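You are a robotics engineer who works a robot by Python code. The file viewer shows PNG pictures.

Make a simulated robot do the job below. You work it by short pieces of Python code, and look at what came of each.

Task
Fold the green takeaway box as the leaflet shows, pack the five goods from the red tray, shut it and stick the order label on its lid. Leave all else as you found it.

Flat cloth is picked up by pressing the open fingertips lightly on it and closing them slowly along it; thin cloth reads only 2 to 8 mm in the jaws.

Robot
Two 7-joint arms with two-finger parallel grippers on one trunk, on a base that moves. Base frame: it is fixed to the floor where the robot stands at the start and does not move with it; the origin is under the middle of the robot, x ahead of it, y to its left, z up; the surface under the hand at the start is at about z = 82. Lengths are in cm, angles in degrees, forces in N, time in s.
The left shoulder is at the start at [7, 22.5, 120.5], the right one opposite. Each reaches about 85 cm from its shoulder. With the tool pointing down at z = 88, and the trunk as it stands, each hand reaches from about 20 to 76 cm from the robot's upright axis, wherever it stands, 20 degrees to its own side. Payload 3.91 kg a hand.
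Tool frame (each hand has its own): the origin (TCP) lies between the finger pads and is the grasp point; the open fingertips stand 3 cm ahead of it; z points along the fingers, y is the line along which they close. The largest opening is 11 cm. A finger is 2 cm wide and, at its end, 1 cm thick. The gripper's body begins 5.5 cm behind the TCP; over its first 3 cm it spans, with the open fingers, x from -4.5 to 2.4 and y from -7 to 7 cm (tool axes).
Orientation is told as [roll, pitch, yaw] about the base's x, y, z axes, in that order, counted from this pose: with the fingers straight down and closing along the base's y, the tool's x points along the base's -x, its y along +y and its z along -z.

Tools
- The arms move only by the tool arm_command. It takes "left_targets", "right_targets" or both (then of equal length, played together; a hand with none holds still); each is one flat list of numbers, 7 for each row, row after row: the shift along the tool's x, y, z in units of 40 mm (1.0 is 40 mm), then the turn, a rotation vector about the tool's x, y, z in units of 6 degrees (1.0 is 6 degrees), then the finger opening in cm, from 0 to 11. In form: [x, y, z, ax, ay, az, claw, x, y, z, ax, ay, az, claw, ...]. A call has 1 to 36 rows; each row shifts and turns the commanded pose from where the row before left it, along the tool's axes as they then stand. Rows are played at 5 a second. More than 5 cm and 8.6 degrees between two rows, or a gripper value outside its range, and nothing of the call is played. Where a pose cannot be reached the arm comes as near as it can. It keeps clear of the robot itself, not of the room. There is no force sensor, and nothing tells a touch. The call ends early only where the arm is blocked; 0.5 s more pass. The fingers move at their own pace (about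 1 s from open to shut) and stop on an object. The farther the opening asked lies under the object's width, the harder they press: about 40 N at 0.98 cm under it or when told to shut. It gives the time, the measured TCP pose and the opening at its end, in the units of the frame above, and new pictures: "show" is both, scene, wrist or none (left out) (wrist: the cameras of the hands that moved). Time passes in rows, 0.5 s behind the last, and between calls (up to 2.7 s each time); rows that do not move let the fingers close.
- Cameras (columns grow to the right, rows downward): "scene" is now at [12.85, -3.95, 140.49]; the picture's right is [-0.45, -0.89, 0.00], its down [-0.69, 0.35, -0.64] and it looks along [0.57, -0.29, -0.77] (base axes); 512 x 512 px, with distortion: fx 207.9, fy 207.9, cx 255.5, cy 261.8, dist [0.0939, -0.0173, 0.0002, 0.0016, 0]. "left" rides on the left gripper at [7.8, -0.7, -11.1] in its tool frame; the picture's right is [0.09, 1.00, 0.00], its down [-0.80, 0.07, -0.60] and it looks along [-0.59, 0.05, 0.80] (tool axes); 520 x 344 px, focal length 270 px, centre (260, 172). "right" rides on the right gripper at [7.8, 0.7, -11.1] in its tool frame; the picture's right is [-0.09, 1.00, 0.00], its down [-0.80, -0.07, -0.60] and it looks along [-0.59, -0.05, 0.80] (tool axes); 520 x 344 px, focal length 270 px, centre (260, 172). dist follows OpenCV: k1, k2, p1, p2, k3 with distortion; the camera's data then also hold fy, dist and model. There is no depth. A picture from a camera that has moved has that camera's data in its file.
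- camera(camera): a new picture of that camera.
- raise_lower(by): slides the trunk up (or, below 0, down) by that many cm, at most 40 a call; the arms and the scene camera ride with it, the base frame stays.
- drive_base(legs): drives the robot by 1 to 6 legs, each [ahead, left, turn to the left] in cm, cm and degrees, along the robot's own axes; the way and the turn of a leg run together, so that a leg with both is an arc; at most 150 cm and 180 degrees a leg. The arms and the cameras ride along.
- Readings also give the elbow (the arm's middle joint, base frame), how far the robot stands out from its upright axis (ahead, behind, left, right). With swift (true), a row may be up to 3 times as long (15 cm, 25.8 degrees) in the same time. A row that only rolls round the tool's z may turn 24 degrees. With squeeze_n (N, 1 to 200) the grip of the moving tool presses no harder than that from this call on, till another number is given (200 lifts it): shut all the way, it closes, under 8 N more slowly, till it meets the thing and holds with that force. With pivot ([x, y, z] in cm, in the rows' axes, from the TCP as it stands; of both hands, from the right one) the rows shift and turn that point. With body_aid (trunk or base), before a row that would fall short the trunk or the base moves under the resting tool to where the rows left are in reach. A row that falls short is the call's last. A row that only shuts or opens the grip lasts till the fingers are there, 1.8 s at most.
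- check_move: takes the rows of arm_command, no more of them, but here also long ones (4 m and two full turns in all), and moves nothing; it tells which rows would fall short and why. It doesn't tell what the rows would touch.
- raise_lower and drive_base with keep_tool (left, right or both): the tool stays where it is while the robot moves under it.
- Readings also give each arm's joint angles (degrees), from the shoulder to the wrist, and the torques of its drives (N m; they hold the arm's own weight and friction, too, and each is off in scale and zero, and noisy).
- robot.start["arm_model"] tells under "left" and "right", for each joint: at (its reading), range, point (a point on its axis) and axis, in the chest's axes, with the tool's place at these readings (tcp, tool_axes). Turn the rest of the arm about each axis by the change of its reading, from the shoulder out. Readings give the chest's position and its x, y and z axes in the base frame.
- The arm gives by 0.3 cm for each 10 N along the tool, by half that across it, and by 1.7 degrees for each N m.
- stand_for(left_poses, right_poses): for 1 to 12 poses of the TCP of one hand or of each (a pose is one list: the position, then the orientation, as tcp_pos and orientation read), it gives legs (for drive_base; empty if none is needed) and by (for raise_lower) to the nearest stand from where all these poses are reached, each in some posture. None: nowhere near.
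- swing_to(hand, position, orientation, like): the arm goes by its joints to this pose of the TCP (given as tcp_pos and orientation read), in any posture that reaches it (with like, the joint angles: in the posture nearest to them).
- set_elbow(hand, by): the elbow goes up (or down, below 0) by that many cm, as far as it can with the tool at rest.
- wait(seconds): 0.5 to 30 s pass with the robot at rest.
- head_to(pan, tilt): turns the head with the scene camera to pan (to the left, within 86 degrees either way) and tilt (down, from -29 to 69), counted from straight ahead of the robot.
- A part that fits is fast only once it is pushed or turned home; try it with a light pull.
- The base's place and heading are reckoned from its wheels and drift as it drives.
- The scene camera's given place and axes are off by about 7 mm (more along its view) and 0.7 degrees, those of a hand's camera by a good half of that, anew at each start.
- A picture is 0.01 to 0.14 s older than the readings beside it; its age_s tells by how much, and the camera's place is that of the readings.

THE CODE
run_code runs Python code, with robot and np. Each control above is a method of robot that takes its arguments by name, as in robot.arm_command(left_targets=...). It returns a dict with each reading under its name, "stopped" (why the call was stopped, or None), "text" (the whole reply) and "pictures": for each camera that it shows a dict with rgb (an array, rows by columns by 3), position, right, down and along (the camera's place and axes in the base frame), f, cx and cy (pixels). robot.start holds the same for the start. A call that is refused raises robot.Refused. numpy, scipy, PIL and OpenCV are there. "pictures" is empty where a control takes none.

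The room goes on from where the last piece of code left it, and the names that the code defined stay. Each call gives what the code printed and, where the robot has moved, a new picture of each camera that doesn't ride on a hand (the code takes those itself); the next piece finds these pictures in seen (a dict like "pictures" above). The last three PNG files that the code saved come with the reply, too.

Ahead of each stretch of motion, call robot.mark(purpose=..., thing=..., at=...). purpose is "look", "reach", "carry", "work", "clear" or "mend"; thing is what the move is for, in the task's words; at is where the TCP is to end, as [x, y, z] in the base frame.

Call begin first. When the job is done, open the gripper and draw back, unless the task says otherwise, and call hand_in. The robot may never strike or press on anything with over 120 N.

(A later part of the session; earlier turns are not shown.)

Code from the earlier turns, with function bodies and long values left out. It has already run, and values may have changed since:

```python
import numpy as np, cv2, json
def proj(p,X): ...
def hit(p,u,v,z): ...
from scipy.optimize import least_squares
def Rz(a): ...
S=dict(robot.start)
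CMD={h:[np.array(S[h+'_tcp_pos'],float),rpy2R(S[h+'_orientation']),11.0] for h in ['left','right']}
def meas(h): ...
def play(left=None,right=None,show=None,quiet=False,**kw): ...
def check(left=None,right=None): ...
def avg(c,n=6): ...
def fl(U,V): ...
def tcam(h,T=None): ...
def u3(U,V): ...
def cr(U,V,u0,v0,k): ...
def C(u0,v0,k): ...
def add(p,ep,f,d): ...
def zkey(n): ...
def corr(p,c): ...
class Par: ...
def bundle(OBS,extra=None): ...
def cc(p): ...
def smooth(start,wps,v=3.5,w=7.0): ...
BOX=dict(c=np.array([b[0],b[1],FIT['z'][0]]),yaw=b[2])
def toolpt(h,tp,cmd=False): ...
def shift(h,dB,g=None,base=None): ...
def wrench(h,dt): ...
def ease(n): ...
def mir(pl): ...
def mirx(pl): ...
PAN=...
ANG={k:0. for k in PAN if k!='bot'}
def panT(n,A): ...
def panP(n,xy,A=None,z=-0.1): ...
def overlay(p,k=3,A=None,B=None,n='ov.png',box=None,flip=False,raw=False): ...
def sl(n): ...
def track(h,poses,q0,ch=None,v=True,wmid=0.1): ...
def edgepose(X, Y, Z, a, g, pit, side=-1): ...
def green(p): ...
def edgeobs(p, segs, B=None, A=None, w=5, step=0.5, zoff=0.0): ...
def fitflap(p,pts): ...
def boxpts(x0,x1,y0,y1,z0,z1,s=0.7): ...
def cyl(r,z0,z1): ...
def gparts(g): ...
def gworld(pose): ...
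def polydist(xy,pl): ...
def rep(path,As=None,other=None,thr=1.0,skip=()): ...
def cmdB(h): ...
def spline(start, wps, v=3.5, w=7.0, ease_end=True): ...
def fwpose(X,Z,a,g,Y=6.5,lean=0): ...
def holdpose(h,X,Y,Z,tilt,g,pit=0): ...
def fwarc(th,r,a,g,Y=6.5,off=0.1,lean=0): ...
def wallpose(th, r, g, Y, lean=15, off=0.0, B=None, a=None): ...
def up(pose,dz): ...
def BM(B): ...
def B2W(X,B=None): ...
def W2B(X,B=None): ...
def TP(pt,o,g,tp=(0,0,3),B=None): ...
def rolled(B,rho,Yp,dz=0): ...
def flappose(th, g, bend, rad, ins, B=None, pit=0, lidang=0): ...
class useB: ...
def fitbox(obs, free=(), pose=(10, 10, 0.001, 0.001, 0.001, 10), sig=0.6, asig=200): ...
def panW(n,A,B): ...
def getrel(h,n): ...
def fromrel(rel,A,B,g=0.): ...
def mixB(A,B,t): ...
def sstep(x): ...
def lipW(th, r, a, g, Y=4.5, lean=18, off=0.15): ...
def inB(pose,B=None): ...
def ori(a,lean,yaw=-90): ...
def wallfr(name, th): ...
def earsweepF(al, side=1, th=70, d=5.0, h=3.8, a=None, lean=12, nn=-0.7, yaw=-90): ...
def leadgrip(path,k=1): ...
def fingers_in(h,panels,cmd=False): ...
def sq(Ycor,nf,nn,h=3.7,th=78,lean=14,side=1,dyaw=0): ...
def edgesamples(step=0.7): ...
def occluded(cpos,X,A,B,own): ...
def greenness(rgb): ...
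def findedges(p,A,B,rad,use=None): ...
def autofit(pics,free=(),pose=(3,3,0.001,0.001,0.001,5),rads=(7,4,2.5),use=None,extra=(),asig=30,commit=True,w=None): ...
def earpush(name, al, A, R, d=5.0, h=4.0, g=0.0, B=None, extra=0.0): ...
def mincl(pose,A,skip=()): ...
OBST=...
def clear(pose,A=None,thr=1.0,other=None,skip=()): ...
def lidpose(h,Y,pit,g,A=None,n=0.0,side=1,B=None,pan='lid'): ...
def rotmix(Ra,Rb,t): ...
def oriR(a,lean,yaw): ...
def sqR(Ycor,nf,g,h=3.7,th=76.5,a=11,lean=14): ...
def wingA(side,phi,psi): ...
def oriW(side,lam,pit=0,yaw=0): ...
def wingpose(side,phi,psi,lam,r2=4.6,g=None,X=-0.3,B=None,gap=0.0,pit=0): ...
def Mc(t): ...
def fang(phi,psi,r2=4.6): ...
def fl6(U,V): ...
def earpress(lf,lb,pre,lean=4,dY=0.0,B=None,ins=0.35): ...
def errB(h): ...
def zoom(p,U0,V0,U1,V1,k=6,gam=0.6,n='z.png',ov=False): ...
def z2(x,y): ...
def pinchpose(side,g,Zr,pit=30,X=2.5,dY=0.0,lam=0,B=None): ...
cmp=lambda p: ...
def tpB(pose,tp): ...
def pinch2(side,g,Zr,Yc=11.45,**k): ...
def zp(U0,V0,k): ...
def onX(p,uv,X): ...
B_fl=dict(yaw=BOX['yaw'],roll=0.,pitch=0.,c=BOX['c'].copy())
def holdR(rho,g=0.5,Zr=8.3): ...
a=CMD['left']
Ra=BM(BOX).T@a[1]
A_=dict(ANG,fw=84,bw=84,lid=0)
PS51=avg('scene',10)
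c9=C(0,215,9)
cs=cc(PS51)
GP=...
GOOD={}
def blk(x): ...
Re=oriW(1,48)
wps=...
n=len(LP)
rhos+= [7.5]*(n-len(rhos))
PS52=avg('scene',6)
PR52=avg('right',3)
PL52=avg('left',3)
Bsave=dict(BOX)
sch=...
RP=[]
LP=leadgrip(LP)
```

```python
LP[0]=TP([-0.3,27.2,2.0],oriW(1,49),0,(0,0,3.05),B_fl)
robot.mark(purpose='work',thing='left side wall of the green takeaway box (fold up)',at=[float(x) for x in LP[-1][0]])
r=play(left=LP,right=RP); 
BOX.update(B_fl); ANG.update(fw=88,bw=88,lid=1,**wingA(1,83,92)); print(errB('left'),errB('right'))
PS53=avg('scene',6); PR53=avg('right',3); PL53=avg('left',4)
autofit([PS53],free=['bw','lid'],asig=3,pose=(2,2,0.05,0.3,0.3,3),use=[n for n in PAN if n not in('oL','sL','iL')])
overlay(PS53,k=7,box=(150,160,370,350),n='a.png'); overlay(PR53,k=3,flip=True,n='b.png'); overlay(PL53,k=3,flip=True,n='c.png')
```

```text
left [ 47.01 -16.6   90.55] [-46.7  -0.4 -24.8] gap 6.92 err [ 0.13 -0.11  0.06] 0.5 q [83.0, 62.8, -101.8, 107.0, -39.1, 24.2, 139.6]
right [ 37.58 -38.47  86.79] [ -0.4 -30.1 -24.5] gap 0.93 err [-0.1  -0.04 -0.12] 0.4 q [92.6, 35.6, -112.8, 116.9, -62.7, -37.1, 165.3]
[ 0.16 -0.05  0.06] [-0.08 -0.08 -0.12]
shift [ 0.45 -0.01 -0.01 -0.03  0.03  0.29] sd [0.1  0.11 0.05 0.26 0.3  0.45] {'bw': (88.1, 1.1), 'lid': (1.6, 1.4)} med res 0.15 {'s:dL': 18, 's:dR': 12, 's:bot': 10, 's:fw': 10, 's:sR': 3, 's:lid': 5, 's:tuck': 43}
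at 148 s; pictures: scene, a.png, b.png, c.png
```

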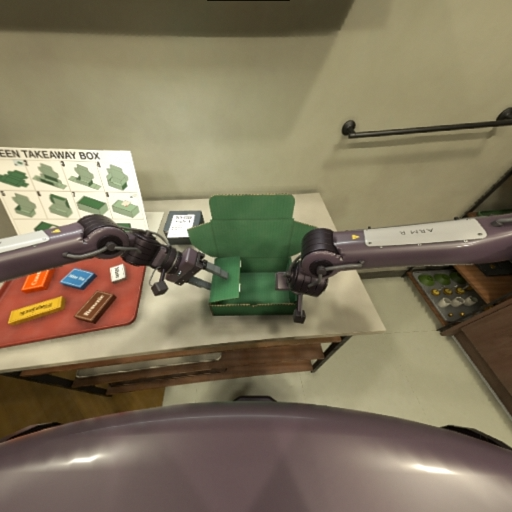

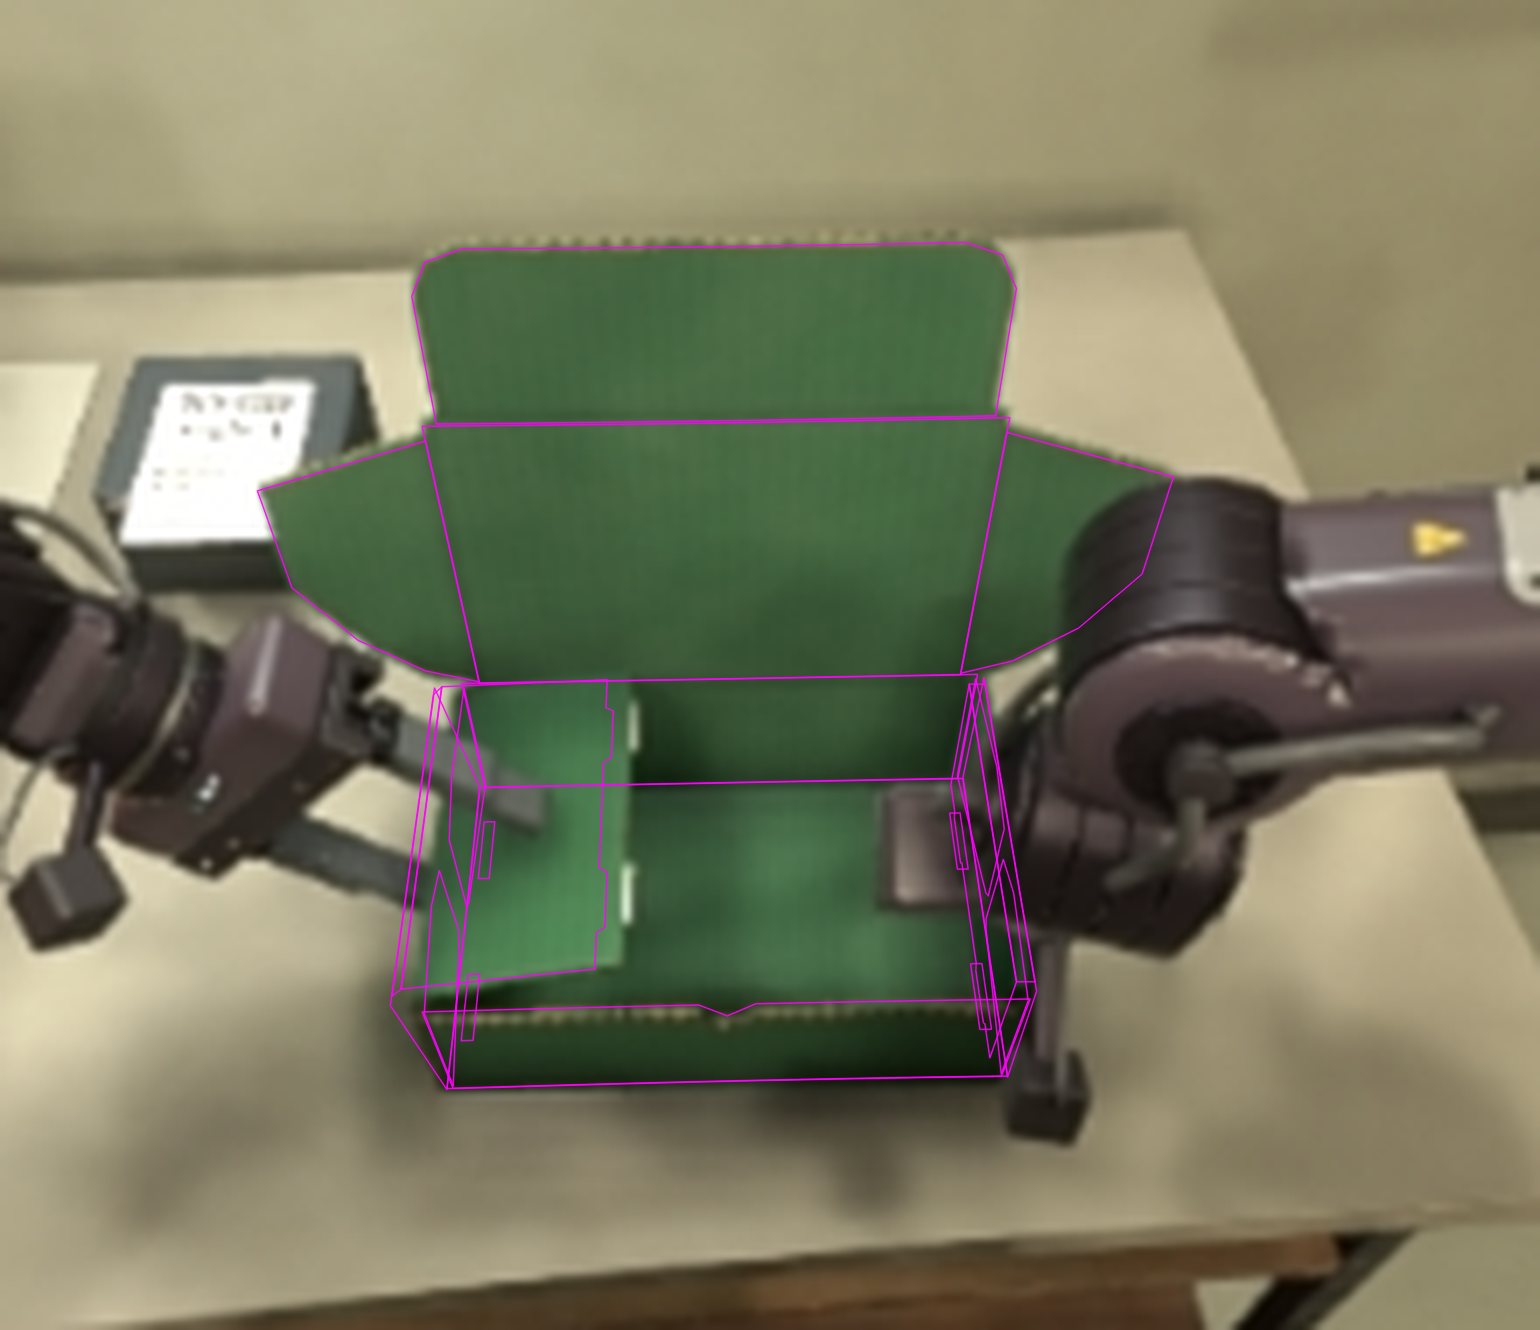

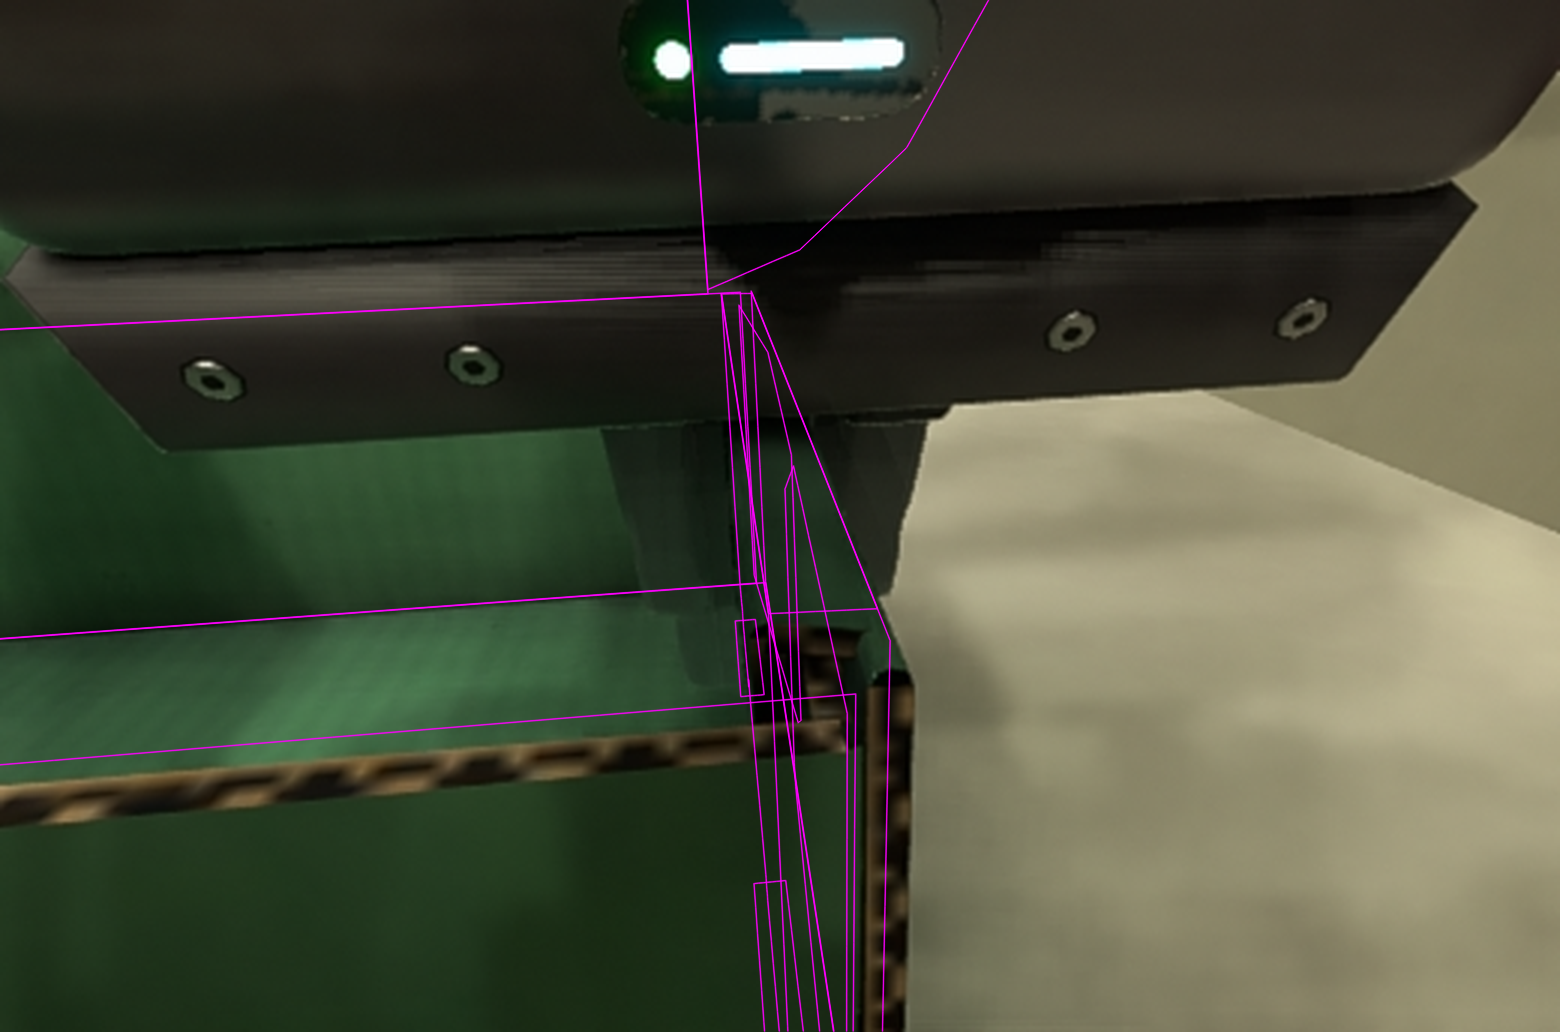

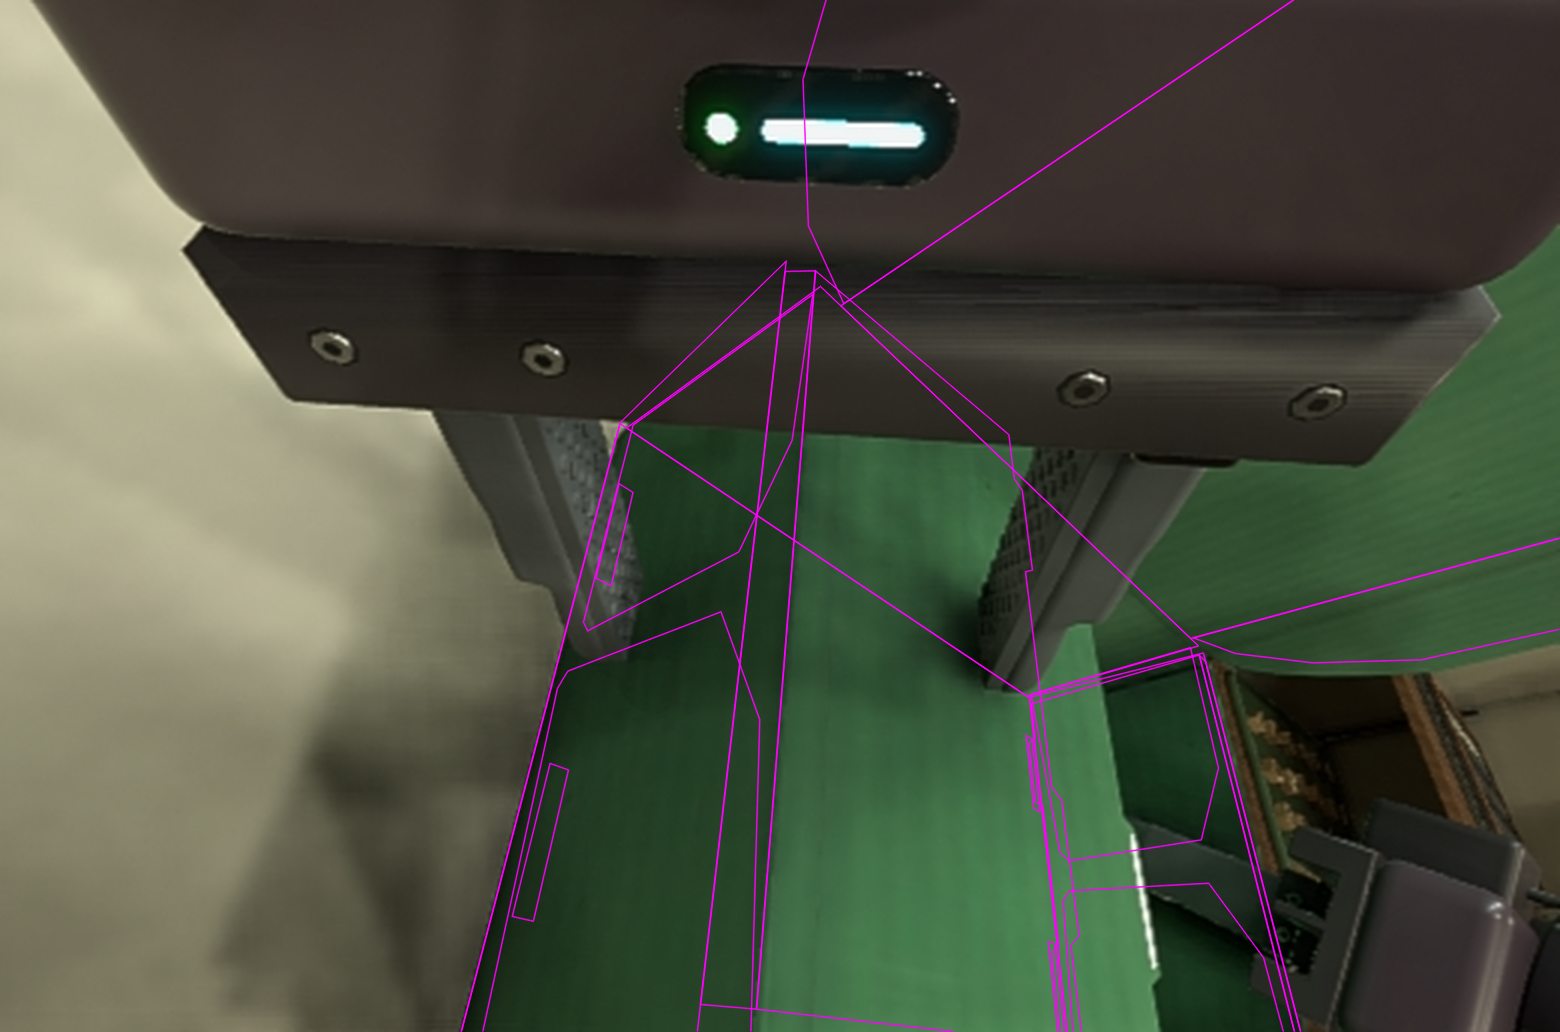

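```python
BOX.update(B_fl); BOX['c']=B_fl['c'].copy(); BOX['yaw']+=0.3
ANG.update(oL=89.5,sL=40,iL=46)
overlay(PL53,k=3,flip=True,n='c.png'); overlay(PL53,k=3,flip=True,n='b.png',raw=True)
fingers_in('left',['iL','oL'])
```

```text
iL f+ [array([ 0.96, 18.9 ,  4.4 ]), array([-1.04, 18.89,  4.41])]
iL f- [array([ 0.9 , 24.03, -0.25]), array([-1.1 , 24.02, -0.24])]
oL f+ [array([ 0.96, 15.6 , -0.58]), array([-1.04, 15.59, -0.59])]
oL f- [array([ 0.9 , 20.6 ,  4.21]), array([-1.1 , 20.58,  4.2 ])]
at 148 s; pictures: c.png, b.png
```

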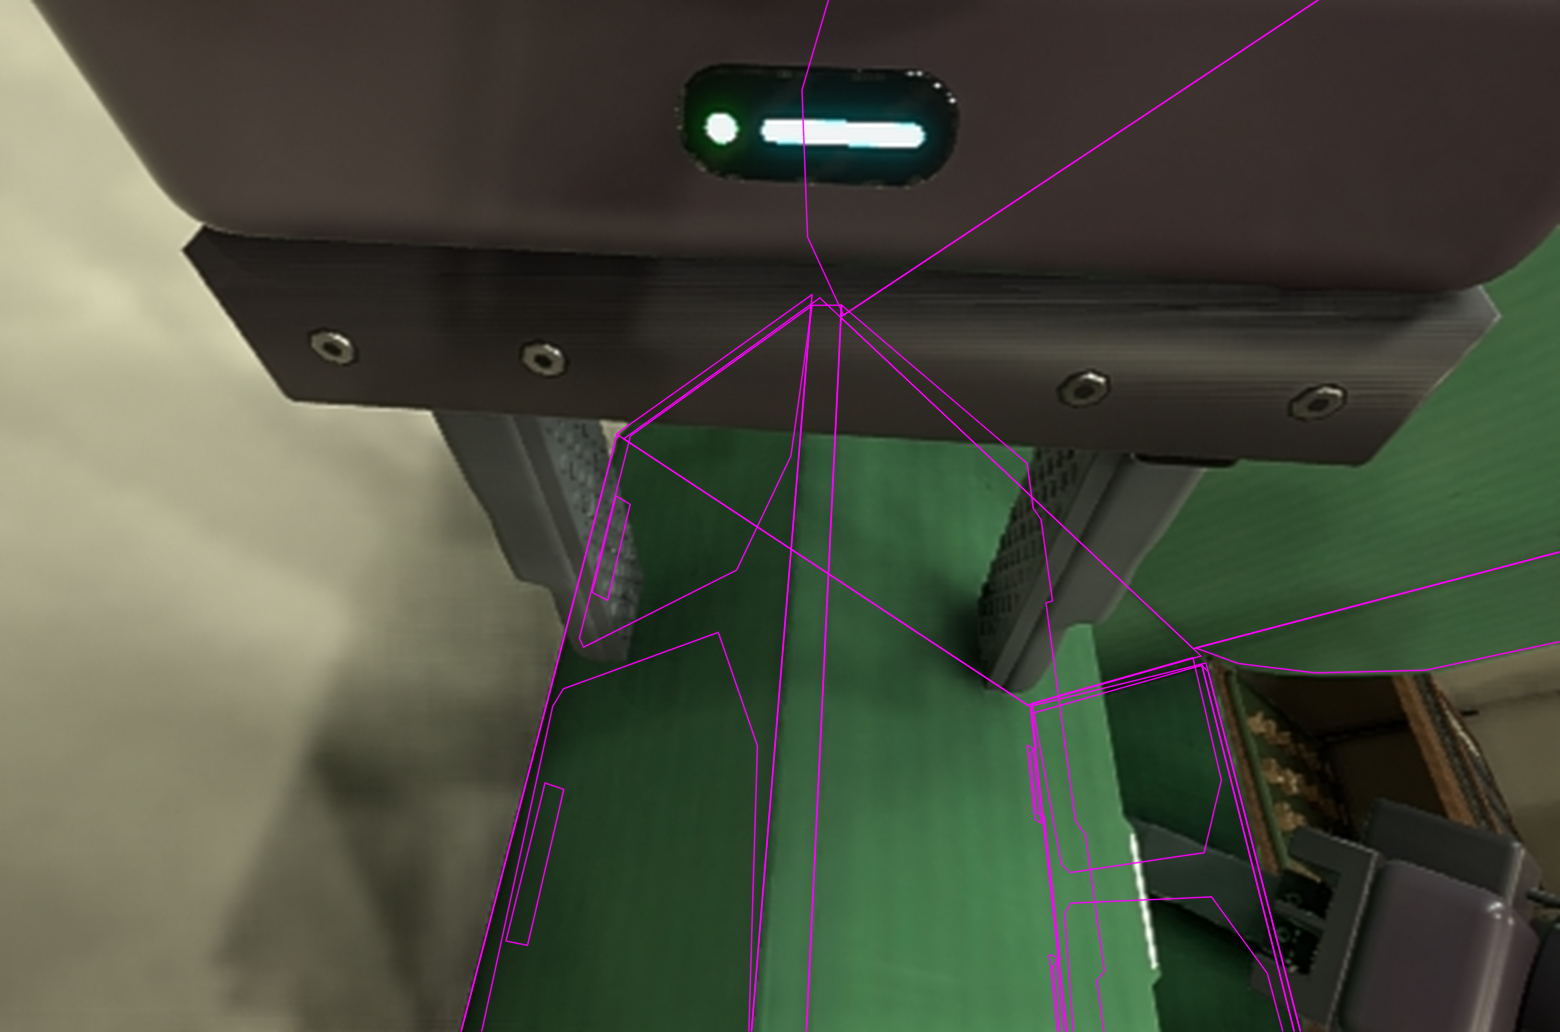

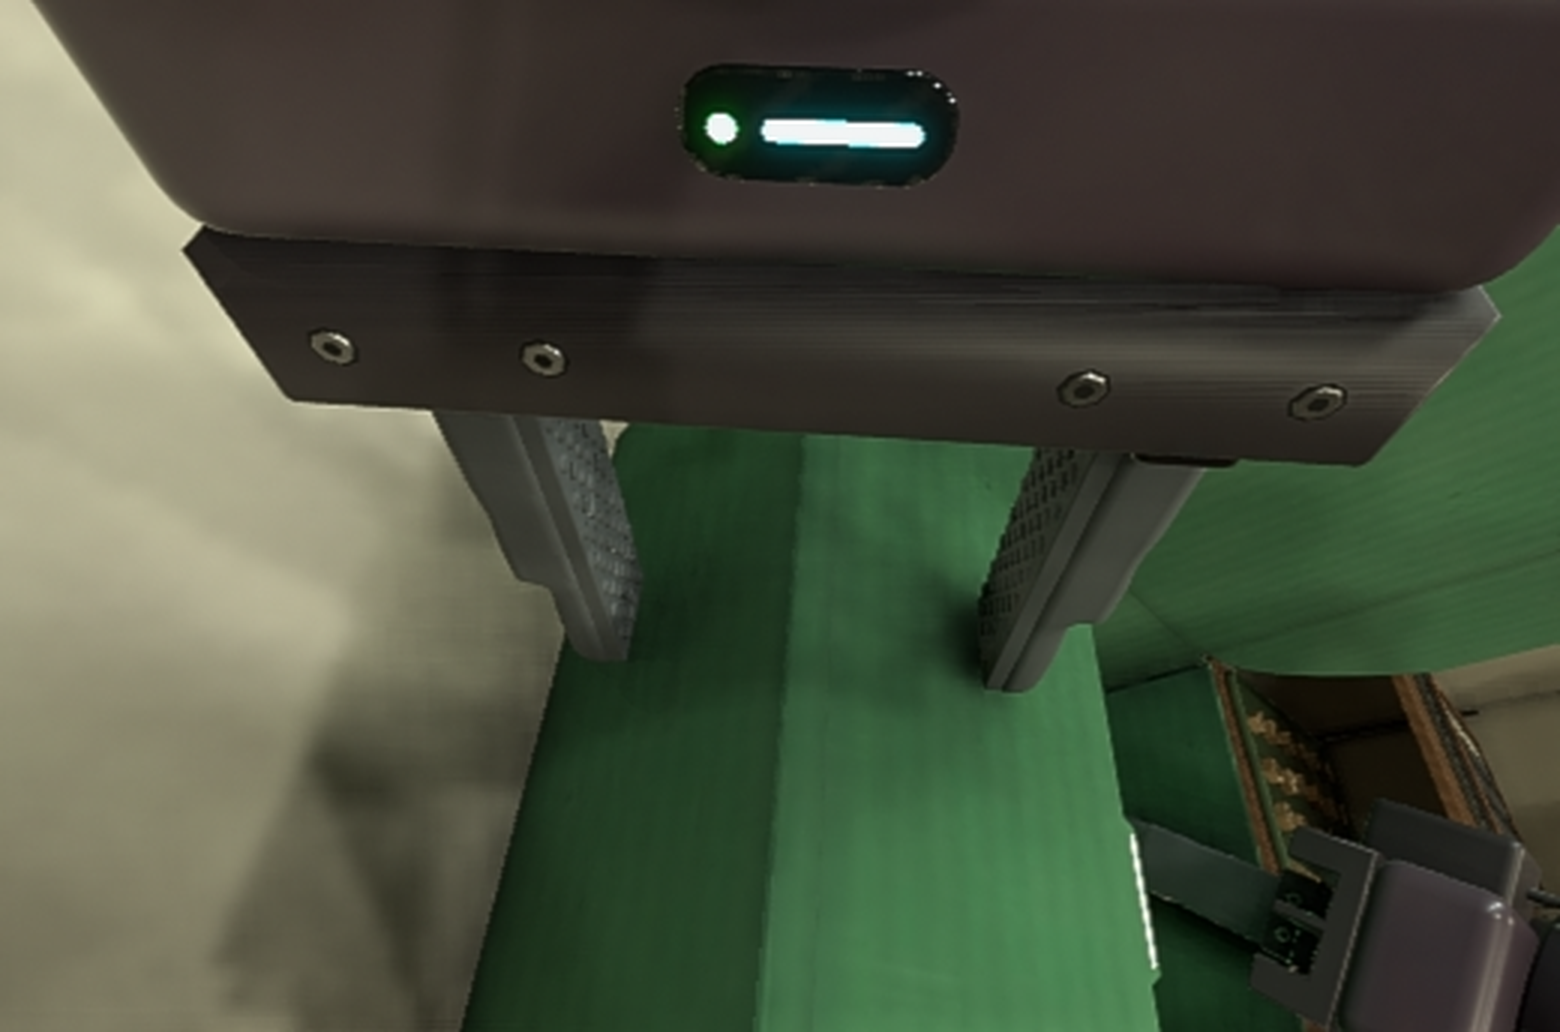

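```python
LP=[];As=[]
for psi,lam,r2,pit,X in [(91,41,3.6,0,-0.1),(105,34,3.8,0,0),(119,27,4.0,2,0.1),(133,20,4.2,6,0.4)]:
    p,h1=wingpose(1,90,psi,lam,r2=r2,gap=0.2,X=X,pit=pit); LP.append(p); As.append(wingA(1,90,psi))
    print(psi,W2B(p[0]+p[1]@[0,-p[2]/2,3.05]),round(p[2],2),h1,clear(p,dict(ANG,**As[-1]),1.5,CMD['right'],('iL','oL','sL','eBL','eFL')))
LP2=[wingpose(1,90,psi,lam,r2=r2,gap=0.12,X=X,pit=pit)[0] for psi,lam,r2,pit,X in [(146,13.5,4.4,11,0.9),(157,8,4.6,16,1.4)]]+[pinch2(1,2.0,9.6,11.0,pit=22,X=2.0,lam=4),pinch2(1,1.2,8.8,11.3,pit=28,X=2.4),pinch2(1,0.8,7.0,11.45,pit=30,X=2.5)]
track('left',LP+LP2,S['left_joint angles'])
r=check(left=LP+LP2)
if 'every row' in r['text']:
    robot.mark(purpose='work',thing='left inner wall of the green takeaway box (roll down)',at=[float(x) for x in LP[-1][0]])
    r=play(left=LP); print(errB('left'),errB('right'))
    ANG.update(As[-1])
    PL54=avg('left',4); PS54=avg('scene',4); overlay(PL54,k=3,flip=True,n='c.png'); overlay(PS54,k=7,box=(150,160,370,350),n='a.png')
```

```text
91 [-0.1   7.69  8.18] 5.84 4.45341543164124 []
105 [0.   7.54 7.19] 5.5 4.219399115009235 []
119 [0.1  7.63 6.17] 5.04 3.955182811966612 []
133 [0.4  7.97 5.17] 4.44 3.657079910077817 []
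0 [ 70  59 -81 106 -54  16 138] 0.0 0.0 m 30
1 [ 72  56 -82 106 -60  11 140] 0.0 0.0 m 24
2 [ 74  53 -83 107 -65   3 144] 0.0 0.0 m 19
3 [ 76  50 -85 109 -68  -5 149] 0.0 0.0 m 16
4 [ 78  46 -87 111 -70 -14 153] 0.0 0.0 m 14
5 [ 79  43 -90 112 -72 -22 157] 0.0 0.0 m 12
6 [ 79  41 -92 113 -73 -31 159] 0.0 0.0 m 11
7 [ 78  39 -94 114 -75 -41 162] 0.0 0.0 m 9
8 [ 73  40 -93 114 -72 -46 159] 0.0 0.0 m 12
every row is in reach
left [ 46.77 -17.99  89.7 ] [-20.2  -6.1 -22.7] gap 4.3 err [ 0.11 -0.26  0.19] 0.5 q [91.1, 49.8, -102.7, 111.4, -57.8, -0.2, 152.8]
right [ 37.6  -38.49  86.81] [ -0.3 -29.9 -24.9] gap 0.93 err [-0.08 -0.06 -0.1 ] 0.3 q [92.6, 35.5, -112.7, 116.7, -62.8, -37.0, 165.5]
[ 0.2  -0.19  0.19] [-0.05 -0.09 -0.1 ]
at 149 s; pictures: scene, c.png, a.png
```

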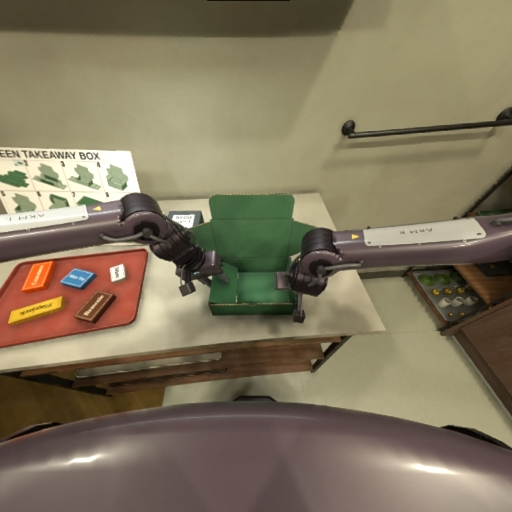

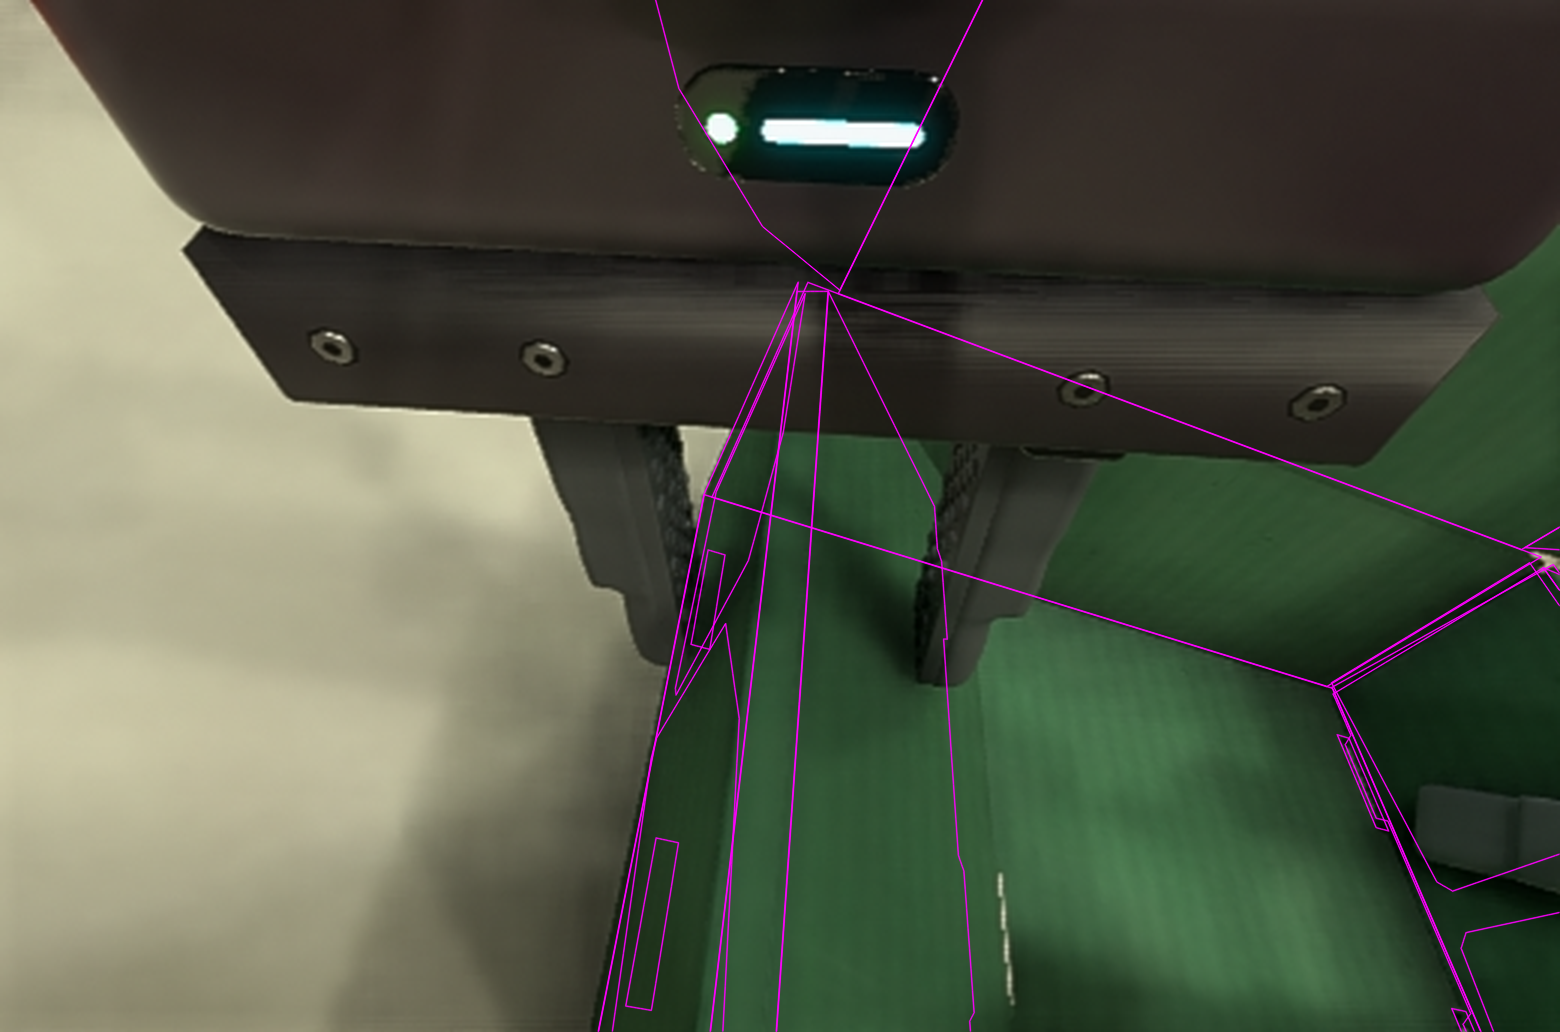

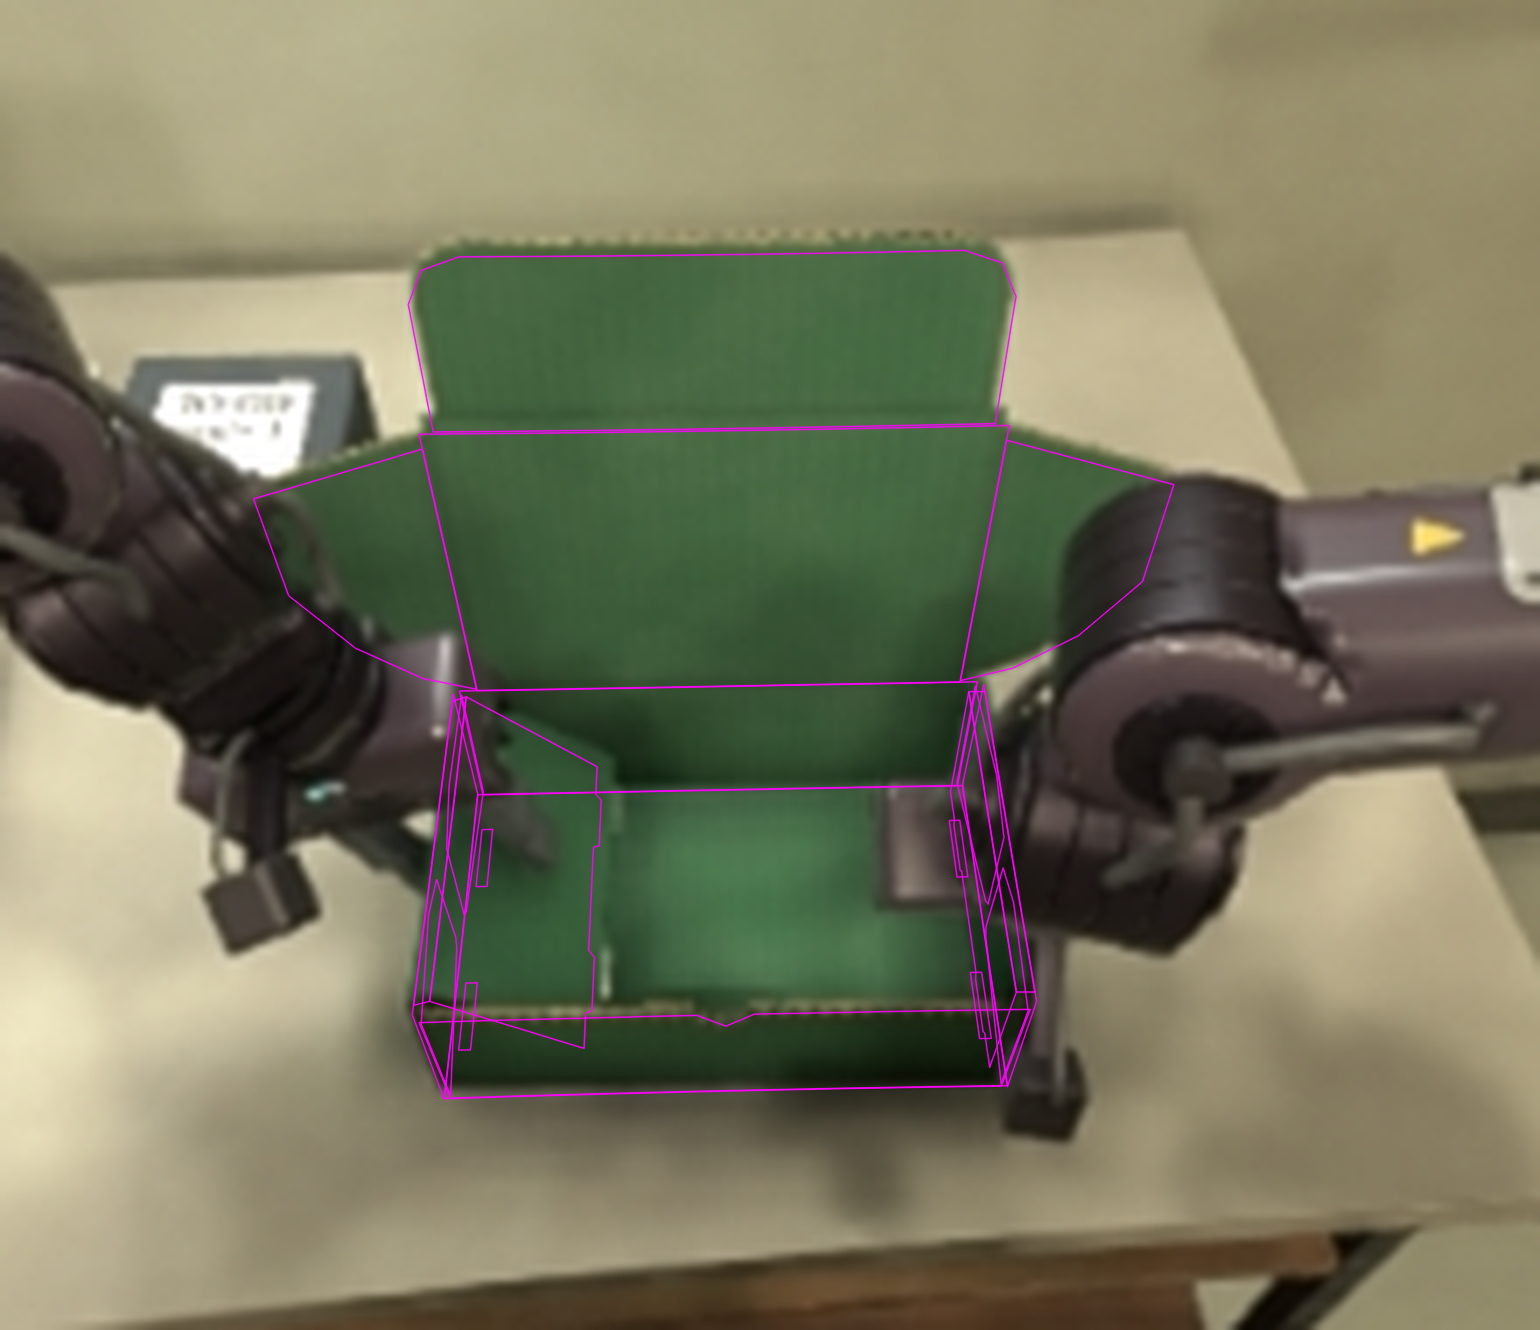

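```python
LP=[wingpose(1,90,psi,lam,r2=r2,gap=0.15,X=X,pit=pit)[0] for psi,lam,r2,pit,X in [(145,14,4.4,11,0.9),(156,8.5,4.6,16,1.4)]]+[pinch2(1,2.0,9.8,11.0,pit=22,X=2.0,lam=4),pinch2(1,1.2,9.0,11.35,pit=28,X=2.3),pinch2(1,0.55,8.5,11.47,pit=30,X=2.4),pinch2(1,0.55,8.3,11.47,pit=30,X=2.4)]
for p in LP: print(tpB(p,(0,p[2]/2,3.05)).round(2),tpB(p,(0,-p[2]/2,3.05)).round(2),tpB(p,(2.25,0,-5.5)).round(2),round(p[2],2),clear(p,dict(ANG,**wingA(1,90,180)),1.2,CMD['right'],('iL','oL','sL','eBL','eFL')))
LP[2][2]=1.7; LP[3][2]=0.9
robot.mark(purpose='work',thing='left inner wall of the green takeaway box (roll down and press out against the ears)',at=[float(x) for x in LP[-1][0]])
r=play(left=LP); print(errB('left'),errB('right'),tpB(meas('left'),(2.25,0,-5.5)).round(2))
ANG.update(oL=90,sL=60,iL=119)
PL55=avg('left',4); overlay(PL55,k=3,flip=True,n='c.png',raw=True); zoom(PL55,570,480,870,780,k=12,gam=0.55,n='a.png')
```

```text
[ 0.9  12.1   3.44] [0.9  8.45 4.35] [-2.94 12.2  11.62] 3.76 []
[ 1.4  12.09  3.21] [1.4  9.07 3.66] [-3.12 11.7  10.95] 3.06 []
[ 2.   12.    2.72] [ 2.   10.    2.85] [-3.29 11.5   9.85] 2.0 []
[ 2.3  11.95  2.51] [ 2.3  10.75  2.51] [-3.7  11.35  9.  ] 1.2 []
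[ 2.4  11.74  2.22] [ 2.4  11.19  2.22] [-3.82 11.47  8.5 ] 0.55 []
[ 2.4  11.74  2.02] [ 2.4  11.19  2.02] [-3.82 11.47  8.3 ] 0.55 []
left [ 47.09 -18.12  88.59] [ -1.9 -30.2 -25. ] gap 2.14 err [-0.45 -0.4   1.68] 2.2 q [92.3, 38.3, -109.9, 118.7, -64.3, -36.4, 166.4]
right [ 37.58 -38.45  86.67] [ -0.6 -29.9 -25.6] gap 0.96 err [-0.1  -0.02 -0.24] 1.2 q [91.9, 34.5, -112.9, 115.0, -63.0, -36.8, 165.9]
[-0.24 -0.55  1.68] [-0.08 -0.06 -0.24] [-4.08 11.14  9.96]
at 150 s; pictures: scene, c.png, a.png
```

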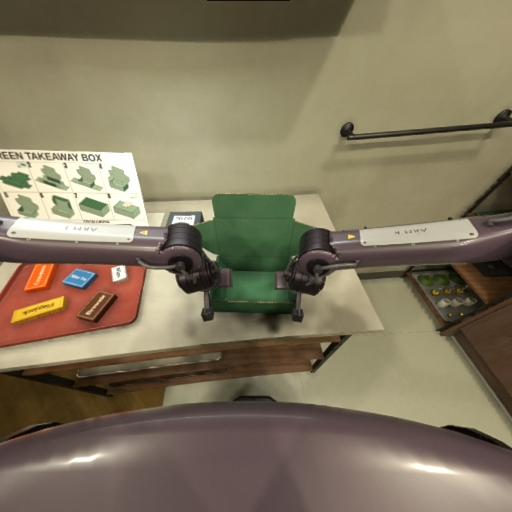

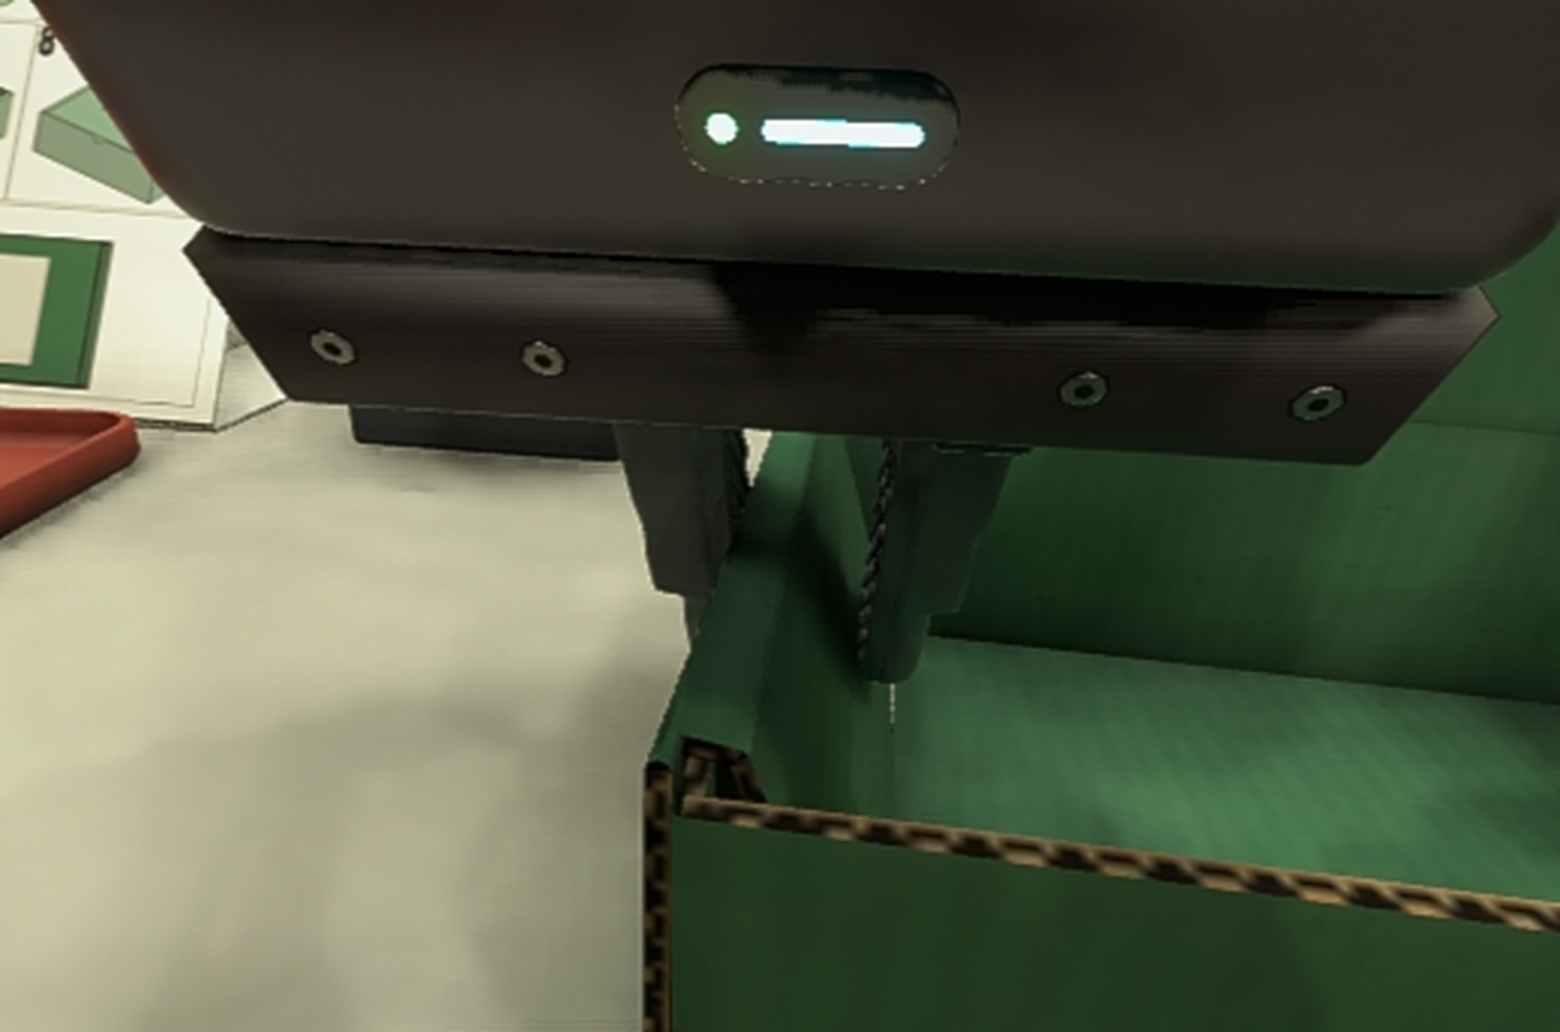

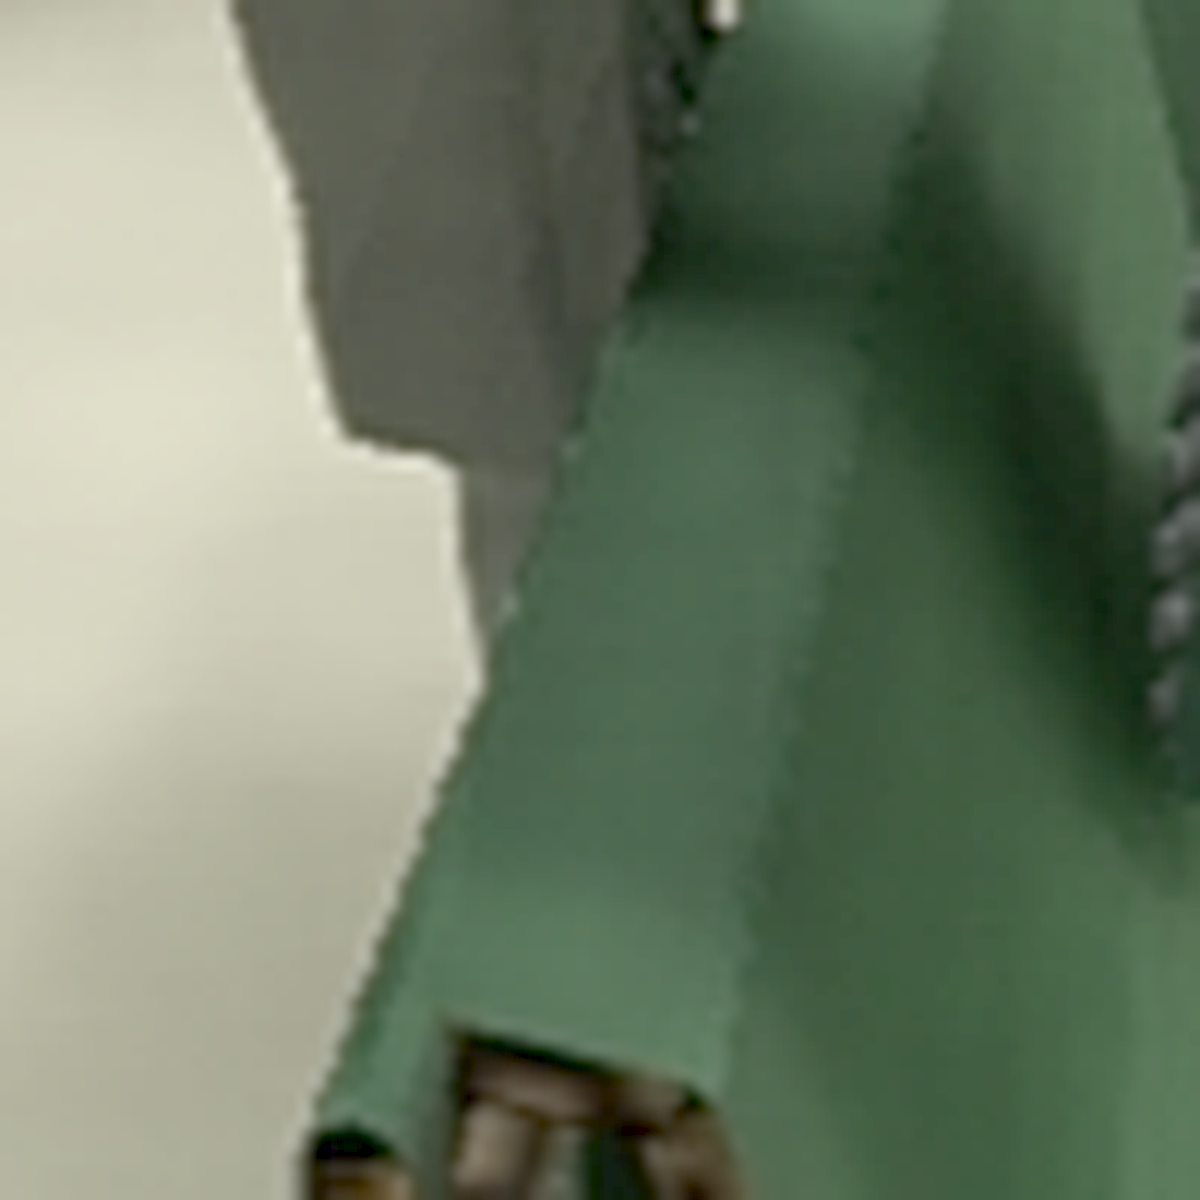

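```python
print(tpB(meas('left'),(0,1.07,3.05)).round(2),tpB(meas('left'),(0,-1.07,3.05)).round(2))
def innerpad(side,Yin,Zr,g,X=2.3,pit=30):
    p=np.radians(pit); Zt=Zr-8.55*np.cos(p)+2.25*np.sin(p)
    return TP([X,side*Yin,Zt],oriW(side,0,pit),g,(0,-side*g/2,3.05))
LP=[innerpad(1,*x) for x in [(9.85,9.9,2.3),(9.6,9.9,2.9),(9.4,9.1,3.3),(9.25,8.3,3.4),(9.9,8.4,3.1),(10.6,8.5,2.6),(11.15,8.55,2.1),(11.2,8.55,2.1)]]
robot.mark(purpose='work',thing='left inner wall of the green takeaway box (press it out against the ears)',at=[float(x) for x in LP[-1][0]])
r=play(left=LP); print(errB('left'),errB('right'),tpB(meas('left'),(2.25,0,-5.5)).round(2),tpB(meas('left'),(0,-S['left_finger_gap']/2,3.05)).round(2))
PL56=avg('left',4); overlay(PL56,k=3,flip=True,n='c.png',raw=True); zoom(PL56,690,480,990,780,k=12,gam=0.55,n='a.png')
```

```text
[ 2.19 11.87  3.67] [2.14 9.73 3.74]
left [ 47.73 -17.48  87.25] [ -1.2 -30.3 -24.3] gap 2.28 err [-0.05 -0.51  0.09] 1.1 q [90.8, 38.5, -111.3, 117.9, -63.0, -38.6, 165.9]
right [ 37.95 -37.91  86.88] [  0.3 -29.8 -25. ] gap 0.95 err [ 0.27  0.52 -0.03] 0.3 q [91.8, 34.7, -112.9, 116.1, -62.0, -37.3, 165.5]
[ 0.17 -0.49  0.09] [ 0.03  0.58 -0.03] [-3.77 11.86  8.61] [ 2.48 10.57  2.39]
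at 152 s; pictures: scene, c.png, a.png
```

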